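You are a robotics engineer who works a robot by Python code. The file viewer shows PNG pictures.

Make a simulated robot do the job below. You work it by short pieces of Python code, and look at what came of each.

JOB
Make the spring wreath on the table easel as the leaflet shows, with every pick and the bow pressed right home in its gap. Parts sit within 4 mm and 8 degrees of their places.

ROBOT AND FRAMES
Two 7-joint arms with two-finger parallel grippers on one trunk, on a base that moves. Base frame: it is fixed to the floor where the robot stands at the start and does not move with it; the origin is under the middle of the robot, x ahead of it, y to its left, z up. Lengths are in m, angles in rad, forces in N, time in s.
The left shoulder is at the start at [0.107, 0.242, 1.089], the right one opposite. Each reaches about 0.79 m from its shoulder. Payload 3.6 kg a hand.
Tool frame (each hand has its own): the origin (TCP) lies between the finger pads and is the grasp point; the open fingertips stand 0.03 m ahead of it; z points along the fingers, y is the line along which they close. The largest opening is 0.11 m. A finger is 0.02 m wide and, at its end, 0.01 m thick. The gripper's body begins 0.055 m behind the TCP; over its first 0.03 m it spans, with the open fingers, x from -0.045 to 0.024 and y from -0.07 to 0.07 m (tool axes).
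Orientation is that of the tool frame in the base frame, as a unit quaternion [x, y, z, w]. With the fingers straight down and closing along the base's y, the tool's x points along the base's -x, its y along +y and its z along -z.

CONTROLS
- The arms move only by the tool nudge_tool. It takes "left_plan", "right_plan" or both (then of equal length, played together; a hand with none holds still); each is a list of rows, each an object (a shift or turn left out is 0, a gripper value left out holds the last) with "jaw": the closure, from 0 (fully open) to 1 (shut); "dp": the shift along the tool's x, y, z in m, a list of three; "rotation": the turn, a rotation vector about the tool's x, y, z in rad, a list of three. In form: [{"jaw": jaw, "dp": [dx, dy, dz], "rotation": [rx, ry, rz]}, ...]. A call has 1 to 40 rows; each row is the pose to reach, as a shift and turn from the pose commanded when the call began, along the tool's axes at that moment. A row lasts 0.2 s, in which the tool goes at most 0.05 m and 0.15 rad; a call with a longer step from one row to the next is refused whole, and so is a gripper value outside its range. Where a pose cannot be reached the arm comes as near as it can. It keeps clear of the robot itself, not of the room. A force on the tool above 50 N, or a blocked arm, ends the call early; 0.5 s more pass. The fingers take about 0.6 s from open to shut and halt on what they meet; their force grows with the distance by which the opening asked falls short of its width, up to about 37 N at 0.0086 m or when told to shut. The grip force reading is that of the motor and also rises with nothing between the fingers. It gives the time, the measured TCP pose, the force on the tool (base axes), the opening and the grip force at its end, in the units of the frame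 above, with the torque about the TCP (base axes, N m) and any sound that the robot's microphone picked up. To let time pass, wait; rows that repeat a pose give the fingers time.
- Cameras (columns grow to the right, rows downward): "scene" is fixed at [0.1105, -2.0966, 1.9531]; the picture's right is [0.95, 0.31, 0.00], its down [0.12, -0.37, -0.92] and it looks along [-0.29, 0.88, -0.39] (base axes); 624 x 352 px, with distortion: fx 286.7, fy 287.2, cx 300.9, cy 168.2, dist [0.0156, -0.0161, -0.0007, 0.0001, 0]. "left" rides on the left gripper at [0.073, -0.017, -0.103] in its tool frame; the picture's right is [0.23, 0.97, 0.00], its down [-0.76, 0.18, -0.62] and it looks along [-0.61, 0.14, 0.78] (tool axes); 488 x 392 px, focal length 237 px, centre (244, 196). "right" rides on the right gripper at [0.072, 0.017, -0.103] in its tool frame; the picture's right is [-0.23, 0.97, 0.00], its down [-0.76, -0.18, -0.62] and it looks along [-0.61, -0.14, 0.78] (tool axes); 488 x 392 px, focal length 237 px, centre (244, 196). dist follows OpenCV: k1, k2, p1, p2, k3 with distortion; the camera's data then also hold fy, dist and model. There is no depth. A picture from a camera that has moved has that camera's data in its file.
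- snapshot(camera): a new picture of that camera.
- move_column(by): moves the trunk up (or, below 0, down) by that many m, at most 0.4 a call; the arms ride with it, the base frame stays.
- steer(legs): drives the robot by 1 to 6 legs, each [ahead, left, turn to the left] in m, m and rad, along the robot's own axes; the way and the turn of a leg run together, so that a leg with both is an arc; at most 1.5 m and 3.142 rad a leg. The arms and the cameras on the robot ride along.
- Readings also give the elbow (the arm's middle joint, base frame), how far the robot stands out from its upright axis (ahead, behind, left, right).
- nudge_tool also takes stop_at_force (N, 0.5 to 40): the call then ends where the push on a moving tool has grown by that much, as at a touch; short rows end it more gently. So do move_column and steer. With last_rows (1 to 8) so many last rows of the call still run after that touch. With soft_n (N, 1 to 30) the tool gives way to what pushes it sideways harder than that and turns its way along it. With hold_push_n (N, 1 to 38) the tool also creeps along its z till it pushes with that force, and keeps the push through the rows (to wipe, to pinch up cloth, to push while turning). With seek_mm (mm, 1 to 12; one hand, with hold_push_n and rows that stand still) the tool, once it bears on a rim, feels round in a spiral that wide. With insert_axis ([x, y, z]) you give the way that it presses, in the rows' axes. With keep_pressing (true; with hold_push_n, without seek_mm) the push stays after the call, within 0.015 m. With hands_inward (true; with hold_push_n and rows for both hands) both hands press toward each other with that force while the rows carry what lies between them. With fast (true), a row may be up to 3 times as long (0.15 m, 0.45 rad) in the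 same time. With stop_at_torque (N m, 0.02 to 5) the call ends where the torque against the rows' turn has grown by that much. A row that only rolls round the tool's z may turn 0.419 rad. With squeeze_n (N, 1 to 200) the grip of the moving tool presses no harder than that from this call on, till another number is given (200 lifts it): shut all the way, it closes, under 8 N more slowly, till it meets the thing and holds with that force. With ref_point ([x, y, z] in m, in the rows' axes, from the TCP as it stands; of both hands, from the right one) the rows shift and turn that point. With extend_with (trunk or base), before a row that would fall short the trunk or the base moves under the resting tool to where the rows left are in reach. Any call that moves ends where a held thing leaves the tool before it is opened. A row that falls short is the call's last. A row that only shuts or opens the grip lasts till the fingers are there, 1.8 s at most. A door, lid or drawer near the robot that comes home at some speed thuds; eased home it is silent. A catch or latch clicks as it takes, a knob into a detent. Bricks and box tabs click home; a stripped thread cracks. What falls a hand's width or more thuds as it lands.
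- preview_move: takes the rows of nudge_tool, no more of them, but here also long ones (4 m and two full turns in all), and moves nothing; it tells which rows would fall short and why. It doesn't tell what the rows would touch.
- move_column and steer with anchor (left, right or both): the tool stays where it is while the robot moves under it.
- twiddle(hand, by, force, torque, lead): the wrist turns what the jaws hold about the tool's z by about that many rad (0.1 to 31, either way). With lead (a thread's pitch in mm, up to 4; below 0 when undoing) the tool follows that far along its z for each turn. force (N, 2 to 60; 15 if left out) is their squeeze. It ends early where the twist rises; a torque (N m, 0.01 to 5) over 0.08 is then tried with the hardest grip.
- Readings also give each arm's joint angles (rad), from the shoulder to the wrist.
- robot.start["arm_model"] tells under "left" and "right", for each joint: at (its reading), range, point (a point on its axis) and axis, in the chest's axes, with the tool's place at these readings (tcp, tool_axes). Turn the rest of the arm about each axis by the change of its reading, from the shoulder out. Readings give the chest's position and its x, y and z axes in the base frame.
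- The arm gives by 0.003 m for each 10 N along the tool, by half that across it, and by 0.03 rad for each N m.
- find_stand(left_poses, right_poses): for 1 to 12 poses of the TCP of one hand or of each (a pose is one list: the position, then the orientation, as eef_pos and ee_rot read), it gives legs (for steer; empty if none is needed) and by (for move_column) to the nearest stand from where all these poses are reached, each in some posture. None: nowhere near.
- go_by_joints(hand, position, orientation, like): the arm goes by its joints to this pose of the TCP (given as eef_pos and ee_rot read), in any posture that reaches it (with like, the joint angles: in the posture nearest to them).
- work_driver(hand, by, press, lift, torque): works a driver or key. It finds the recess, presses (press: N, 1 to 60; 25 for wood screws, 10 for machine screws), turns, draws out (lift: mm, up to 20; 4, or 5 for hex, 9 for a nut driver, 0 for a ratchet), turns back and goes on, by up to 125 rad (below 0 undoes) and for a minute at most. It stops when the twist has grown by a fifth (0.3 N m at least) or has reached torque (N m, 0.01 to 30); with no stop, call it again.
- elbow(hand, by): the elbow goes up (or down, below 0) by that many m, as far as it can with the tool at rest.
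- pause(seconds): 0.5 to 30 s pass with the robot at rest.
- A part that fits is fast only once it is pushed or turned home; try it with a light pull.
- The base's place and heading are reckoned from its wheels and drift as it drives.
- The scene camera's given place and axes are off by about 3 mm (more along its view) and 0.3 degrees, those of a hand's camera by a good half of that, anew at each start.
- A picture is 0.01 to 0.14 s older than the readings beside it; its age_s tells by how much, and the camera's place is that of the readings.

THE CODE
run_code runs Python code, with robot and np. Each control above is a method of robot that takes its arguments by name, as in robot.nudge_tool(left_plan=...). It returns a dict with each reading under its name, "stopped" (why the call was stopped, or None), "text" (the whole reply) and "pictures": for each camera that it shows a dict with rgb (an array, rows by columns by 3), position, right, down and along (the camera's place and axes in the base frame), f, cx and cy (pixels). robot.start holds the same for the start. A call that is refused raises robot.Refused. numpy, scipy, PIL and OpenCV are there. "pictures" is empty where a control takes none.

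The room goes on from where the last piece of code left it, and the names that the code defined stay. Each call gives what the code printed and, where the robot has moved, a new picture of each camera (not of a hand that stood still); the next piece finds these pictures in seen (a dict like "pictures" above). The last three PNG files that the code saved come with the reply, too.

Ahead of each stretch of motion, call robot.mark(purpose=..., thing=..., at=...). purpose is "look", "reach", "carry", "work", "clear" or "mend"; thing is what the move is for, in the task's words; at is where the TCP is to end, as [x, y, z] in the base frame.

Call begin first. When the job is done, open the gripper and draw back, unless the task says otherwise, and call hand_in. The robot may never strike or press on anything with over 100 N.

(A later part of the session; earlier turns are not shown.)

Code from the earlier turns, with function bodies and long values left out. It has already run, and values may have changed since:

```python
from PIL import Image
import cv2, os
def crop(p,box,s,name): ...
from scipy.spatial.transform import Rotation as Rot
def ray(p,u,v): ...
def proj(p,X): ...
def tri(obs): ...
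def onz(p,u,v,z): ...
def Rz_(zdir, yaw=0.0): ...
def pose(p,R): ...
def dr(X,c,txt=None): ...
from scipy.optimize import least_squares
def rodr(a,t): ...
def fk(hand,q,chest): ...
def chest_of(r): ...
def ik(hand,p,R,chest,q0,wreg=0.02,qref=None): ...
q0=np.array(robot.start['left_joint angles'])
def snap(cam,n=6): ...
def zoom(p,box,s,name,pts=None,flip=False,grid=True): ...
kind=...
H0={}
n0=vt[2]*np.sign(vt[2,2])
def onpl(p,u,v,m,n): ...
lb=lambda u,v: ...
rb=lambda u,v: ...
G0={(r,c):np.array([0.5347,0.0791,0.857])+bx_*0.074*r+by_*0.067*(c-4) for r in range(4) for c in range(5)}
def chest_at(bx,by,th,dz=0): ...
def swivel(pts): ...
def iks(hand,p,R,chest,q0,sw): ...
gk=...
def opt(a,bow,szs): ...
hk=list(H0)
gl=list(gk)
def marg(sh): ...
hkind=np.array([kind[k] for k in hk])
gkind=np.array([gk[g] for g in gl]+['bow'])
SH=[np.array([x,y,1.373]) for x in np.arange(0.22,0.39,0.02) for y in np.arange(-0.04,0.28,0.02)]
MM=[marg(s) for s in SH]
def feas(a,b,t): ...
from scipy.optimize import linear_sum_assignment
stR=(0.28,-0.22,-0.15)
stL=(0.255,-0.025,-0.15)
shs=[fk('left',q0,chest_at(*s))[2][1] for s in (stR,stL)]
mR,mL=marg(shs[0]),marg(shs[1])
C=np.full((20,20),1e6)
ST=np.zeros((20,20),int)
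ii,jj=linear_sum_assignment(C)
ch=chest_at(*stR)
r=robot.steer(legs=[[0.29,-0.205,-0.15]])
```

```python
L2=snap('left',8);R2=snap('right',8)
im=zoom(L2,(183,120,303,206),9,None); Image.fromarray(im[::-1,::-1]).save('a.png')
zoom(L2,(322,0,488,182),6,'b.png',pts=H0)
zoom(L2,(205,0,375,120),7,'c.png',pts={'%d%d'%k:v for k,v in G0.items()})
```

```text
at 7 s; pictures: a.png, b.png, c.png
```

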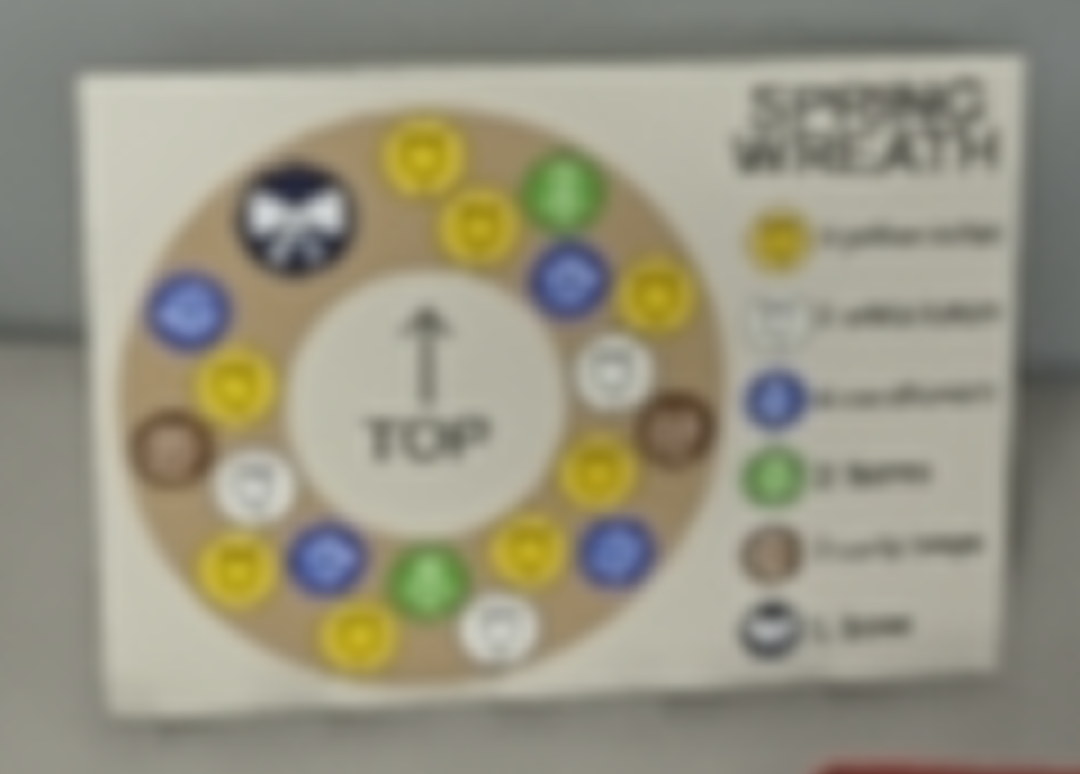

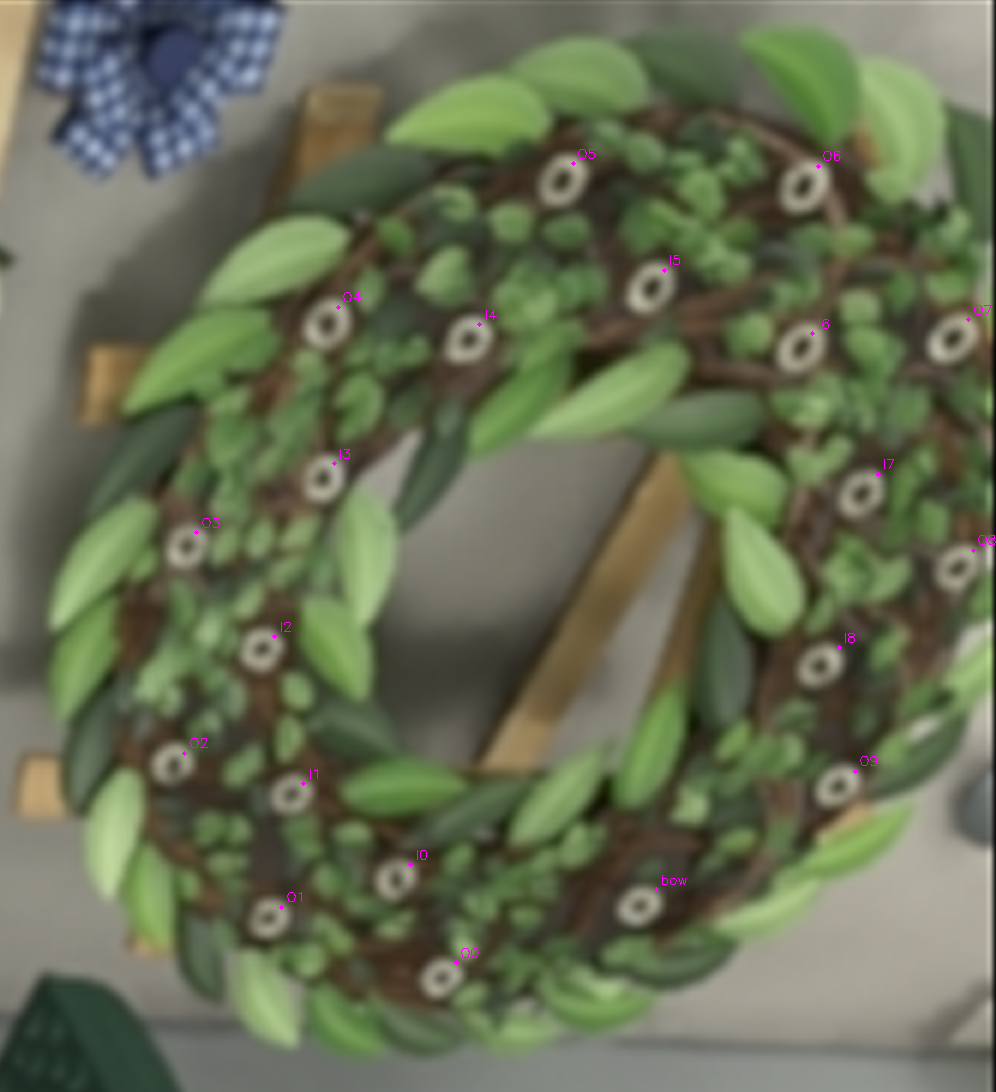

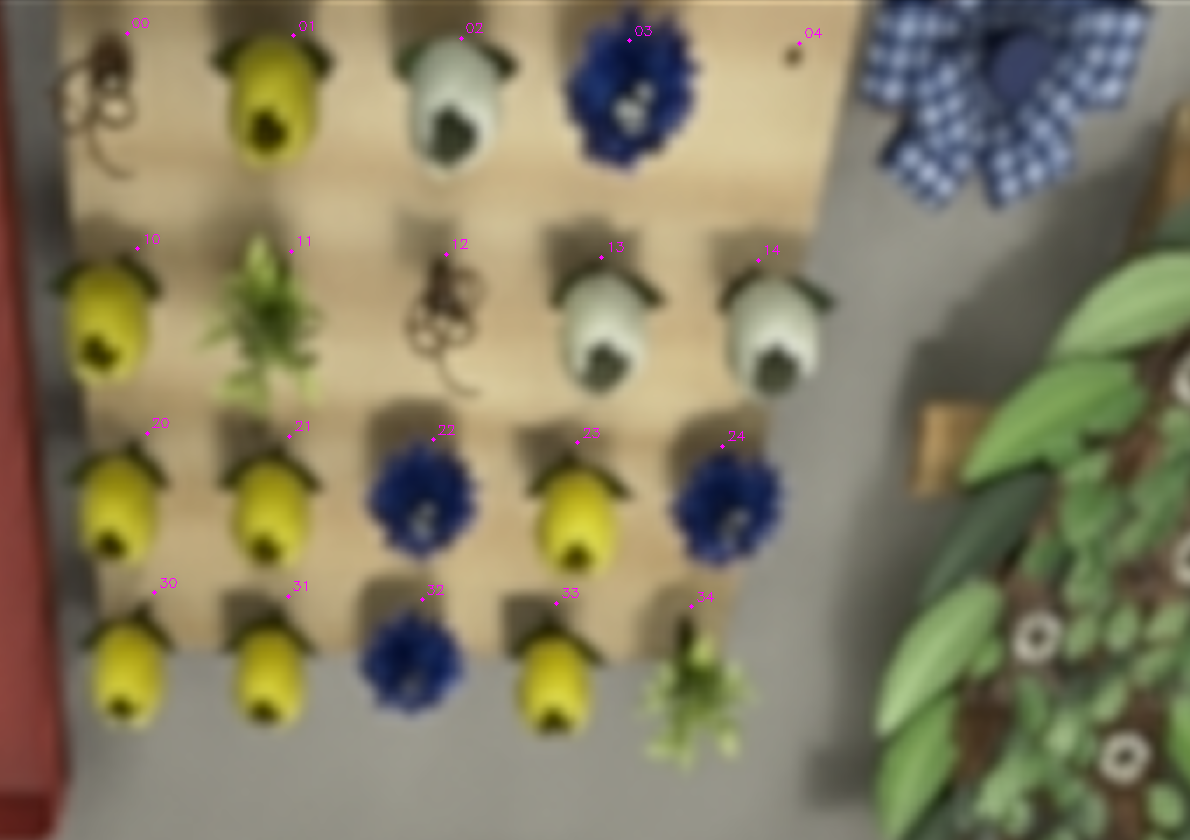

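```python
ch=chest_of(r); qn=np.array(r['left_joint angles'])
pl=np.array([0.62,-0.13,1.09]); Rl=Rz_((0,0,-1),0.08)
for sw in (1.0,1.3):
    qt,e,mg=iks('left',pl,Rl,ch,np.array([0.8,0.6,-1.2,2.0,1.4,-1.8,2.2]),sw); print(qt,e,mg)
    p0=fk('left',qn,ch)[0]
    for s in np.linspace(0,1,11):
        p,RR,pts=fk('left',qn+(qt-qn)*s,ch); d=(pl-p0)/np.linalg.norm(pl-p0); off=(p-p0)-((p-p0)@d)*d
        print('  ',np.round(p,2),np.round(RR[:,2],2),round(np.linalg.norm(off),2),np.round(pts[3],2))
```

```text
[ 0.7908  0.6227 -0.9899  2.1948  2.0569 -2.5302  2.5155] 2.871823612835547e-15 0.3184654360442809
   [ 0.49 -0.1   1.61] [ 0.18 -0.04 -0.98] 0.0 [0.42 0.15 1.64]
   [ 0.53 -0.16  1.57] [ 0.04 -0.26 -0.97] 0.06 [0.48 0.14 1.62]
   [ 0.53 -0.23  1.55] [-0.22 -0.55 -0.8 ] 0.13 [0.52 0.14 1.59]
   [ 0.53 -0.29  1.57] [-0.42 -0.8  -0.43] 0.19 [0.56 0.13 1.55]
   [ 0.57 -0.32  1.6 ] [-0.35 -0.94  0.01] 0.24 [0.6  0.13 1.5 ]
   [ 0.66 -0.33  1.59] [-0.01 -0.96  0.26] 0.28 [0.62 0.12 1.45]
   [ 0.74 -0.32  1.51] [ 0.4  -0.9   0.15] 0.31 [0.63 0.12 1.4 ]
   [ 0.78 -0.29  1.38] [ 0.6  -0.76 -0.26] 0.29 [0.63 0.12 1.34]
   [ 0.75 -0.25  1.24] [ 0.49 -0.53 -0.69] 0.2 [0.61 0.13 1.28]
   [ 0.68 -0.19  1.14] [ 0.22 -0.25 -0.94] 0.1 [0.59 0.13 1.23]
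   [ 0.62 -0.13  1.09] [-0.  0. -1.] 0.0 [0.56 0.14 1.19]
[ 1.0933  0.7258 -1.3348  2.1948  1.9118 -2.0925  2.3427] 3.1260869194900772e-15 0.3185050500492923
   [ 0.49 -0.1   1.61] [ 0.18 -0.04 -0.98] 0.0 [0.42 0.15 1.64]
   [ 0.53 -0.15  1.57] [ 0.04 -0.23 -0.97] 0.05 [0.47 0.15 1.62]
   [ 0.53 -0.21  1.55] [-0.19 -0.5  -0.85] 0.11 [0.51 0.14 1.59]
   [ 0.54 -0.27  1.55] [-0.38 -0.75 -0.54] 0.17 [0.55 0.14 1.56]
   [ 0.57 -0.31  1.57] [-0.37 -0.92 -0.15] 0.22 [0.58 0.14 1.52]
   [ 0.64 -0.32  1.57] [-0.11 -0.99  0.12] 0.26 [0.6  0.14 1.48]
   [ 0.72 -0.32  1.51] [ 0.26 -0.96  0.11] 0.29 [0.61 0.14 1.44]
   [ 0.77 -0.3   1.39] [ 0.52 -0.83 -0.19] 0.28 [0.62 0.14 1.39]
   [ 0.76 -0.25  1.26] [ 0.51 -0.61 -0.61] 0.22 [0.62 0.15 1.34]
   [ 0.7  -0.19  1.15] [ 0.28 -0.31 -0.91] 0.11 [0.61 0.15 1.3 ]
   [ 0.62 -0.13  1.09] [-0.  0. -1.] 0.0 [0.59 0.16 1.25]
at 7 s; pictures: none, as the robot has not moved
```

```python
robot.mark(purpose='reach',thing='yellow tulip pick',at=pl.tolist())
try:
    r=robot.go_by_joints(hand='left',position=pl.tolist(),orientation=Rl.as_quat().tolist(),like=qt.tolist())
    print(r['text'])
except robot.Refused as e: print('refused',e)
```

```text
t: 13.1
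left_eef_pos: [0.621, -0.1294, 1.089]
left_ee_rot: [-0.039, 0.999, 0.001, -0.001]
left_ft_force: [0.1, -0.2, -0.2]
left_torque: [0.02, -0.01, -0.01]
left_gripper_width: 0.11
left_grip_force: 0.1
left_joint angles: [1.087, 0.723, -1.326, 2.196, 1.918, -2.105, 2.349]
left_elbow: [0.5863, 0.1577, 1.2534]
right_eef_pos: [0.4458, -0.4206, 1.6066]
right_ee_rot: [0.075, 0.993, -0.006, 0.09]
right_ft_force: [-0.5, 0.0, -0.4]
right_torque: [-0.03, 0.01, 0.0]
right_gripper_width: 0.11
right_grip_force: 0.0
right_joint angles: [2.967, 0.611, -1.71, 1.655, -1.611, 2.641, -3.021]
right_elbow: [0.3037, -0.6327, 1.638]
trunk travel left (down, up): [-0.486, 0.277]
robot x, y, heading: [0.2719, -0.2255, -0.152]
stands out: [0.389, 0.309, 0.495, 0.466]
chest position: [0.2831, -0.2303, 1.3721]
chest axes: [[0.9883, -0.1489, -0.0327], [0.149, 0.9888, 0.0], [0.0324, -0.0049, 0.9995]]
at 13 s; pictures: scene, left
```

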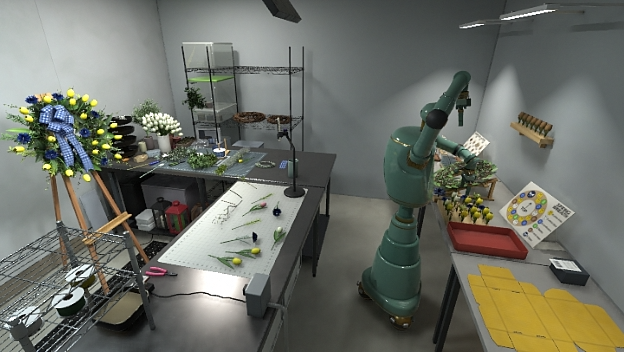

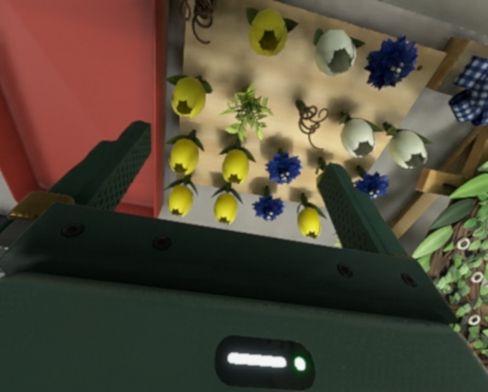

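```python
L3=snap('left',8)
zoom(L3,(155,0,320,130),7,'a.png')
zoom(L3,(155,120,340,245),6.5,'b.png')
zoom(L3,(290,20,440,205),6,'c.png')
```

```text
at 13 s; pictures: a.png, b.png, c.png
```

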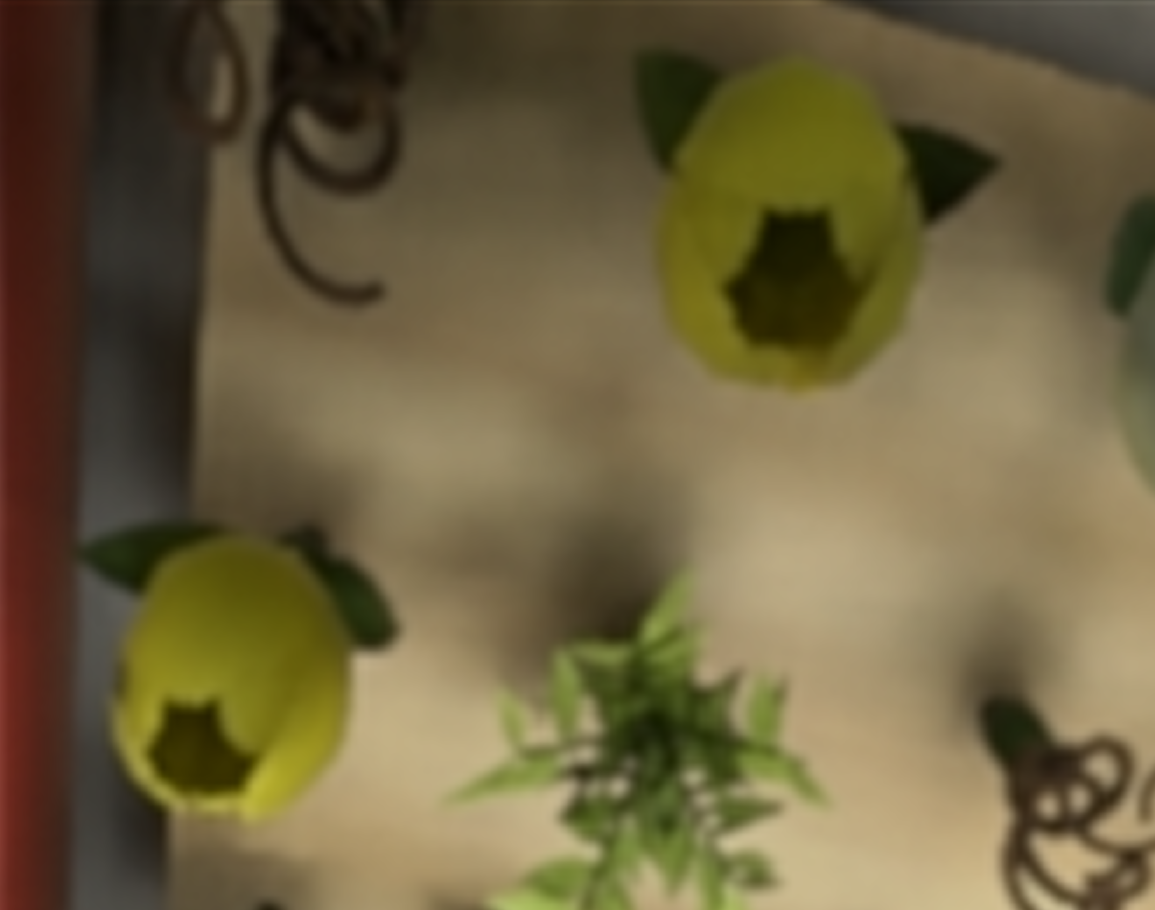

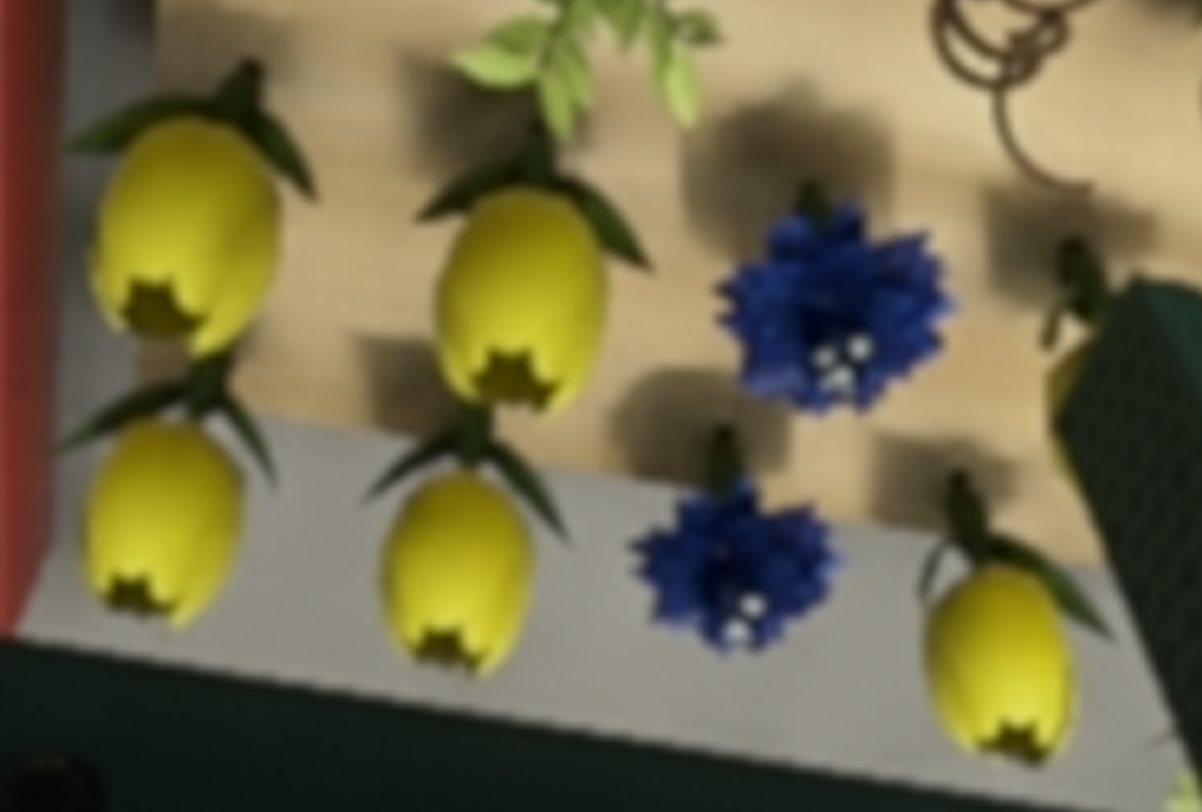

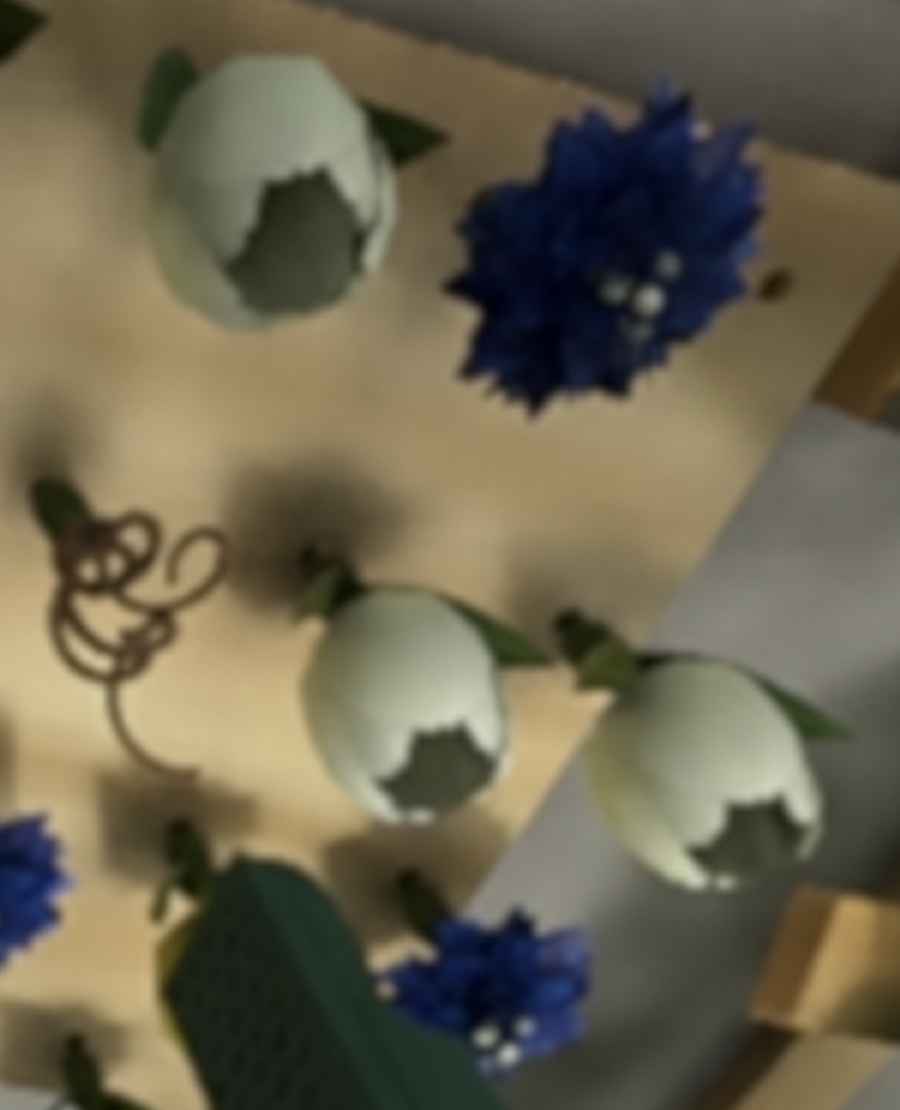

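```python
b3=lambda u,v:(L3,155+u/6.5,120+v/6.5); c3=lambda u,v:(L3,290+u/6,20+v/6); a3=lambda u,v:(L3,155+u/7,v/7); c2=lambda u,v:(L2,205+u/7,v/7)
print('empty',tri([c3(776,286),c2(793,57)]))
print('Y01 top',tri([a3(797,285),c2(267,130)]))
print('Y10 top',tri([a3(200,752),c2(98,350)]))
print('W02 top',tri([c3(298,245),c2(452,135)]))
print('W13 top',tri([c3(443,772),c2(604,366)]))
print('W14 top',tri([c3(752,842),c2(776,368)]))
print('Y21 top',tri([b3(515,385),c2(264,550)]))
print('B03 pearl',tri([c3(650,298),c2(632,113)]))
print('twig tip',tri([c3(198,775),c2(480,392)]))
zoom(R2,(315,0,475,100),7,'a.png')
zb=0.857
base={(2,0):b3(250,65),(2,2):b3(812,185),(2,3):b3(1072,241),(3,2):b3(723,431),(3,3):b3(958,476),(1,3):c3(312,551),(1,4):c3(567,616),(2,4):c3(407,875),(0,4):c3(776,286)}
for k,v in base.items(): print(k,onz(*v,zb),G0[k])
```

```text
empty (array([0.5387, 0.0772, 0.8621]), [array([ 0. , -0.2]), array([0. , 0.1])])
Y01 top (array([ 0.5632, -0.1248,  0.9524]), [array([-0.5, -1.4]), array([0.3, 0.5])])
Y10 top (array([ 0.6347, -0.1839,  0.9729]), [array([-1.3, -0.8]), array([0.5, 0.2])])
W02 top (array([ 0.5584, -0.0574,  0.9514]), [array([ 0. , -0.9]), array([0.1, 0.3])])
W13 top (array([0.6262, 0.0144, 0.9549]), [array([ 0.2, -0.3]), array([-0. ,  0.2])])
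W14 top (array([0.6212, 0.0825, 0.9527]), [array([ 0.4, -0.6]), array([-0.1,  0.3])])
Y21 top (array([ 0.7084, -0.114 ,  0.9588]), [array([-0.7,  0.3]), array([ 0.3, -0.2])])
B03 pearl (array([0.5485, 0.0084, 0.9354]), [array([ 0.1, -0.4]), array([0. , 0.2])])
twig tip (array([ 0.6372, -0.0337,  0.9642]), [array([ 0.1, -0.2]), array([-0. ,  0.1])])
(2, 0) [ 0.7086 -0.1796  0.857 ] [ 0.7036 -0.1762  0.857 ]
(2, 2) [ 0.6977 -0.0444  0.857 ] [ 0.6929 -0.0426  0.857 ]
(2, 3) [0.6924 0.0233 0.857 ] [0.6876 0.0241 0.857 ]
(3, 2) [ 0.7733 -0.0385  0.857 ] [ 0.7667 -0.0367  0.857 ]
(3, 3) [0.7681 0.0295 0.857 ] [0.7613 0.0301 0.857 ]
(1, 3) [0.6178 0.0174 0.857 ] [0.6138 0.0182 0.857 ]
(1, 4) [0.6128 0.0856 0.857 ] [0.6085 0.085  0.857 ]
(2, 4) [0.6881 0.0915 0.857 ] [0.6822 0.0909 0.857 ]
(0, 4) [0.5387 0.0808 0.857 ] [0.5347 0.0791 0.857 ]
at 13 s; pictures: a.png
```

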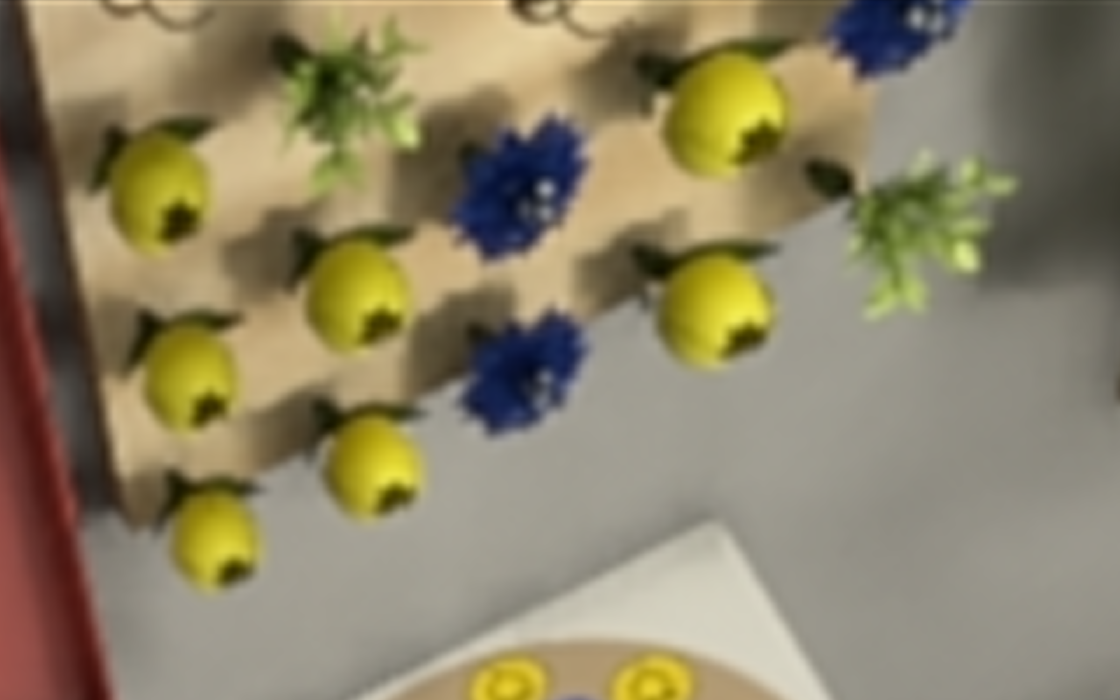

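```python
def grid(par,g): 
    x,y,z,a,pr,pc=par; return np.array([x,y,z])+np.array([np.cos(a),np.sin(a),0])*pr*g[0]+np.array([-np.sin(a),np.cos(a),0])*pc*(g[1]-4)
ob=list(base.items())+[((0,4),c2(793,57)),((3,4),(R2,315+808/7,165/7))]
def f(par): return np.concatenate([proj(v[0],grid(par,k))-v[1:] for k,v in ob[:-1]]+[[(par[2]-0.858)*300]])
s=least_squares(f,[0.5387,0.08,0.857,0.075,0.075,0.068]); gp=s.x; print(gp,np.round(s.fun,1))
G={g:grid(gp,g) for g in gk}
def circ(im,p,box,s,C,ax,rad,col=(255,0,255)):
    ax=np.array(ax,float); a=np.cross(ax,[0.3,0.9,0.1]); a/=np.linalg.norm(a); b=np.cross(ax,a)
    t=np.linspace(0,2*np.pi,40); X=C+rad*(np.outer(np.cos(t),a)+np.outer(np.sin(t),b))
    uv=(proj(p,X)-box[:2])*s; cv2.polylines(im,[np.round(uv*16).astype(np.int32)],True,col,1,cv2.LINE_AA,4)
def ov(p,box,s,name,keys=None):
    im=zoom(p,box,s,None); box=np.array(box)
    for g in (keys or G):
        prof={'Y':[(0,.002),(.01,.0045),(.03,.0045),(.07,.018),(.095,.008)],'B':[(0,.002),(.01,.0045),(.03,.0045),(.065,.021)],'G':[(0,.002),(.01,.0045),(.03,.0045),(.06,.004)],'T':[(0,.002),(.01,.0045),(.03,.0045),(.05,.004)]}[gk[g].replace('W','Y')]
        for h,rad in prof: circ(im,p,box,s,G[g]+[0,0,h],(0,0,1),rad)
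    Image.fromarray(im).save(name)
ov(L3,(155,0,435,245),4.5,'a.png')
ov(R2,(315,0,475,100),7,'b.png')
```

```text
[0.5385 0.0787 0.859  0.0754 0.0745 0.0676] [-0.1 -0.2  0.   0.2 -0.   0.3  0.1 -0.2 -0.  -0.2  0.2  0.4 -0.1  0.2  0.  -0.1 -0.3 -0.4  0.4 -0.2  0.3]
at 13 s; pictures: a.png, b.png
```

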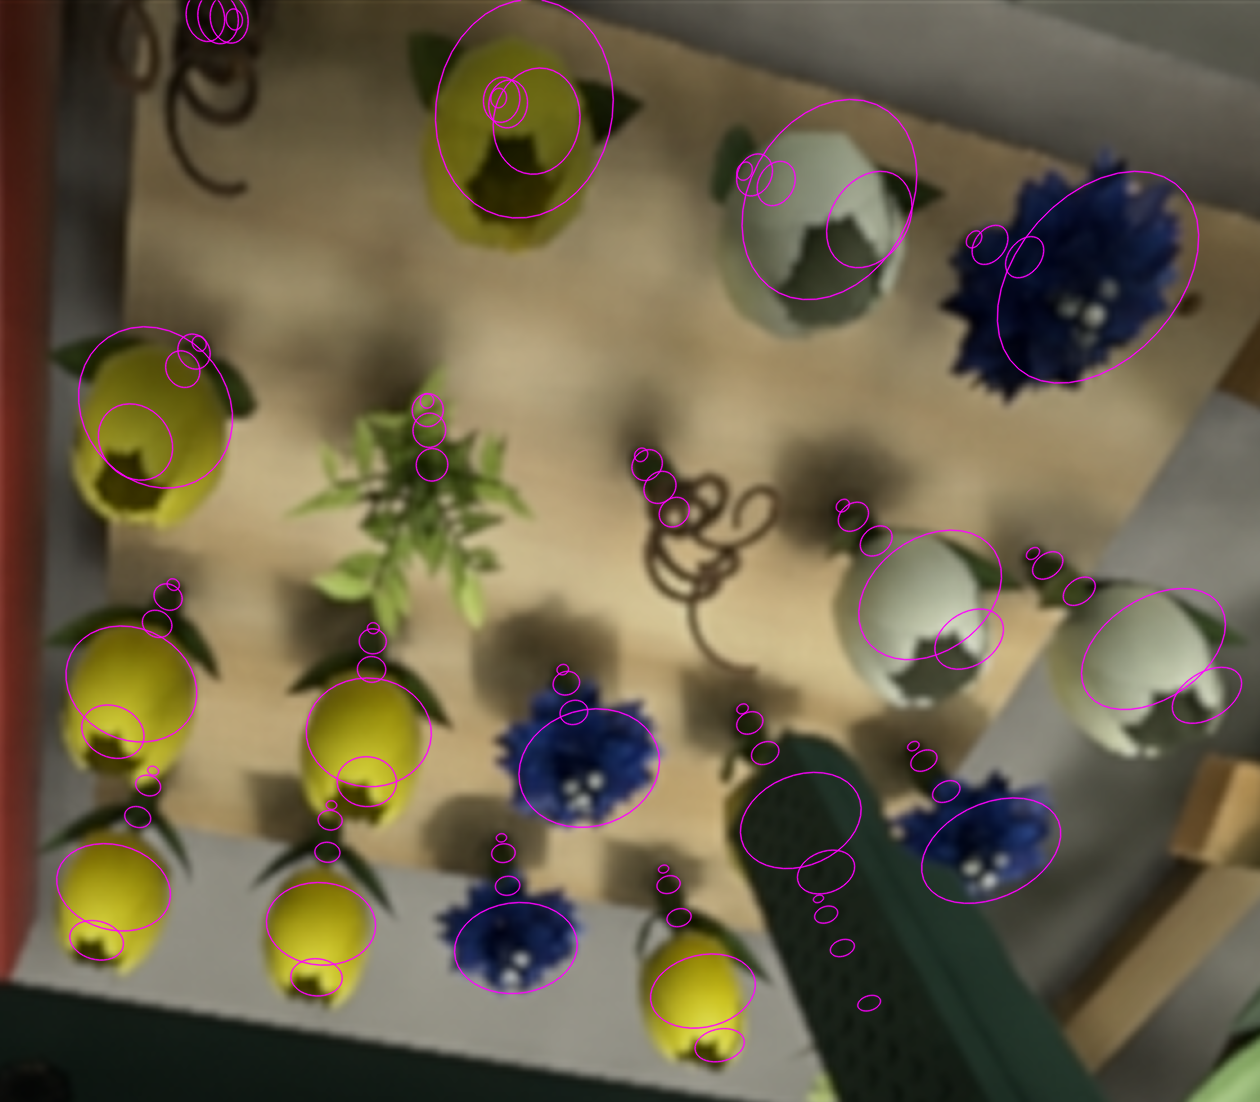

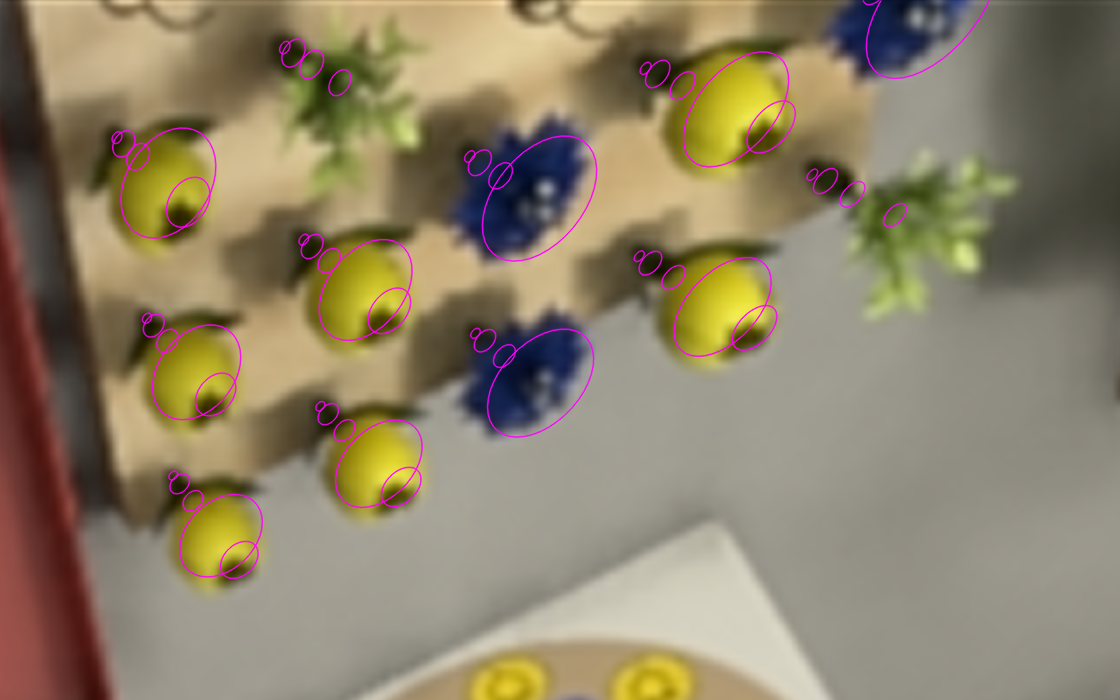

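```python
cmd={'p':pl.copy(),'R':Rl}
last={'r':r}
def meas(r=None):
    r=r or last['r']; return np.array(r['left_eef_pos']),Rot.from_quat(r['left_ee_rot'])
def jw(w): return float(np.clip(1-w/0.11,0,1))
def rows_of(poses):
    Ri=cmd['R'].inv(); out=[]
    for p,R,j in poses:
        d={'dp':Ri.apply(p-cmd['p']).tolist(),'rotation':(Ri*R).as_rotvec().tolist()}
        if j is not None: d['jaw']=float(j)
        out.append(d)
    return out
def path(wps,v=0.042,w=0.13,rnd=0.04):
    # wps: list of (p,R); polyline with rounded corners, eased at both ends; returns poses and the share of way per row
    Ps=[cmd['p']]+[np.array(x[0],float) for x in wps]; Rs=[cmd['R']]+[x[1] for x in wps]
    seg=[max(np.linalg.norm(Ps[i+1]-Ps[i])/v,(Rs[i].inv()*Rs[i+1]).magnitude()/w,1e-6) for i in range(len(wps))]
    tk=np.r_[0,np.cumsum(seg)]; Tt=tk[-1]
    def at(t):
        t=min(max(t,0),Tt); i=min(np.searchsorted(tk,t,side='right')-1,len(seg)-1); a=(t-tk[i])/seg[i]
        return Ps[i]+(Ps[i+1]-Ps[i])*a, Rs[i]*Rot.from_rotvec((Rs[i].inv()*Rs[i+1]).as_rotvec()*a)
    N=int(np.ceil(Tt+2)); sp=np.minimum(1,np.minimum(np.arange(N)+0.7,N-np.arange(N)-0.4)/2.0); ts=np.cumsum(sp); ts=ts/ts[-1]*Tt
    out=[]
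    for t in ts:
        hw=min(rnd/v,t,Tt-t); ss=[at(t+x*hw) for x in np.linspace(-1,1,7)]
        out.append((np.mean([s[0] for s in ss],0),Rot.concatenate([s[1] for s in ss]).mean()))
    return out,ts/Tt
def report(r):
    p,R=meas(r)
    print('t',r['t'],'stop:',r['stopped'],'p',p,'err mm',np.round((p-cmd['p'])*1e3,1),'rot',np.round((R*cmd['R'].inv()).as_rotvec(),3),'F',r['left_ft_force'],'Tq',r['left_torque'],'w',r['left_gripper_width'],'g',r['left_grip_force'],'q',np.round(r['left_joint angles'],2),'el',np.round(r['left_elbow'],2))
    known=('t:','left_','right_','trunk travel','robot x','stands out','chest ')
    for l in r['text'].split('\n'):
        if not l.startswith(known): print('   >>',l)
def run(poses,quiet=False,**kw):
    r=robot.nudge_tool(left_plan=rows_of(poses),**kw); last['r']=r
    cmd['p'],cmd['R']=np.array(poses[-1][0]),poses[-1][1]
    if not quiet: report(r)
    if r['stopped'] or 'hold_push_n' in kw or 'soft_n' in kw: cmd['p']=meas(r)[0]
    return r
def go(wps,jaw=None,j0=None,jspan=(0.0,0.8),check=True,v=0.042,w=0.13,rnd=0.04,**kw):
    ps,fr=path(wps,v,w,rnd)
    js=[None if jaw is None else (jaw if j0 is None else j0+(jaw-j0)*np.clip((f-jspan[0])/(jspan[1]-jspan[0]),0,1)) for f in fr]
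    poses=[(p,R,j) for (p,R),j in zip(ps,js)]
    if check:
        pv=robot.preview_move(left_plan=rows_of(poses)); last['pv']=pv
        if check=='only': print(len(poses),pv); return
    return run(poses,**kw)
Rb=Rz_((0,0,-1),gp[3]-np.pi/2)
go([(G[(1,0)]+[0.003,0,0.16],Rb)],jaw=jw(0.06),j0=0,check='only')
```

```text
15 {'stopped': None, 'text': 'every row is in reach', 'every row is in reach': '', 'pictures': {}}
at 13 s; pictures: scene
```

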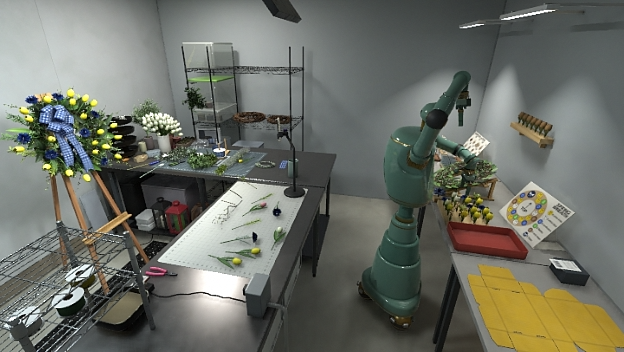

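```python
def go(wps,jaw=None,j0=None,jspan=(0.0,0.8),check=True,v=0.042,w=0.13,rnd=0.04,**kw):
    ps,fr=path(wps,v,w,rnd)
    js=[None if jaw is None else (jaw if j0 is None else j0+(jaw-j0)*np.clip((f-jspan[0])/(jspan[1]-jspan[0]),0,1)) for f in fr]
    poses=[(p,R,j) for (p,R),j in zip(ps,js)]
    if check:
        pv=robot.preview_move(left_plan=rows_of(poses)); last['pv']=pv
        if check=='only': print(len(poses),pv['text']); return
        if 'every row is in reach' not in pv['text']: raise RuntimeError(pv['text'])
    return run(poses,**kw)
VIEWS=[]
def look(tag,n=4):
    p=snap('left',n); p['tcp'],p['R']=meas(); p['tag']=tag; VIEWS.append(p); return p
robot.mark(purpose='reach',thing='yellow tulip pick',at=(G[(1,0)]+[0.003,0,0.085]).tolist())
r=go([(G[(1,0)]+[0.003,0,0.16],Rb)],jaw=jw(0.06),j0=0)
L4=look('b10')
ov(L4,(130,0,360,200),5,'a.png')
```

```text
t 16.6 stop: None p [ 0.6355 -0.1853  1.0185] err mm [-0.6 -0.  -0.5] rot [-0.     0.006  0.002] F [-0.3, 0.3, -0.3] Tq [0.03, 0.0, 0.05] w 0.0598 g 0.1 q [ 0.84  0.48 -1.22  1.93  1.68 -2.16  0.67] el [0.57 0.09 1.18]
   >> left joints allow a turn about the tool's z of: [3.665, -2.269]
at 17 s; pictures: scene, left, a.png
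```

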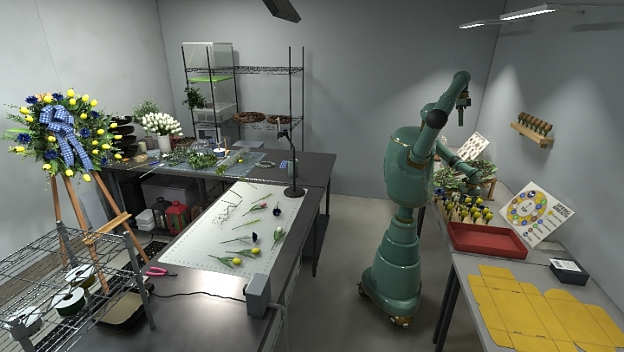

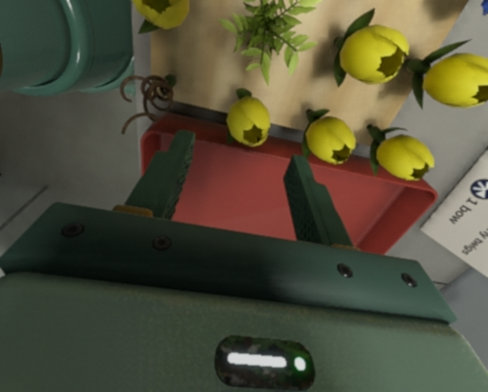

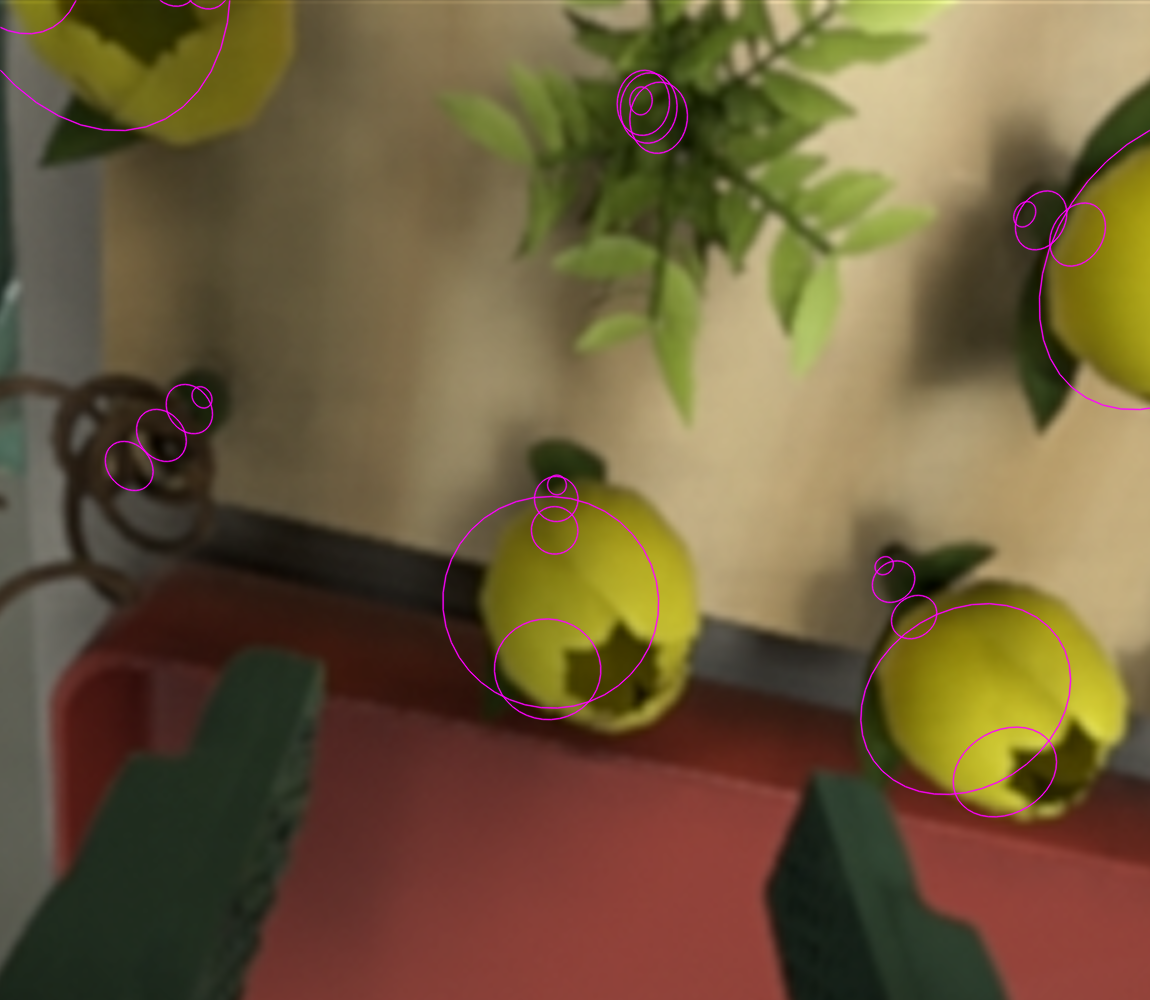

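```python
zoom(L4,(290,0,488,195),6,'a.png')
zoom(L4,(110,0,320,160),5.5,'b.png')
zoom(L3,(155,60,285,235),6.5,'c.png')
```

```text
at 17 s; pictures: a.png, b.png, c.png
```

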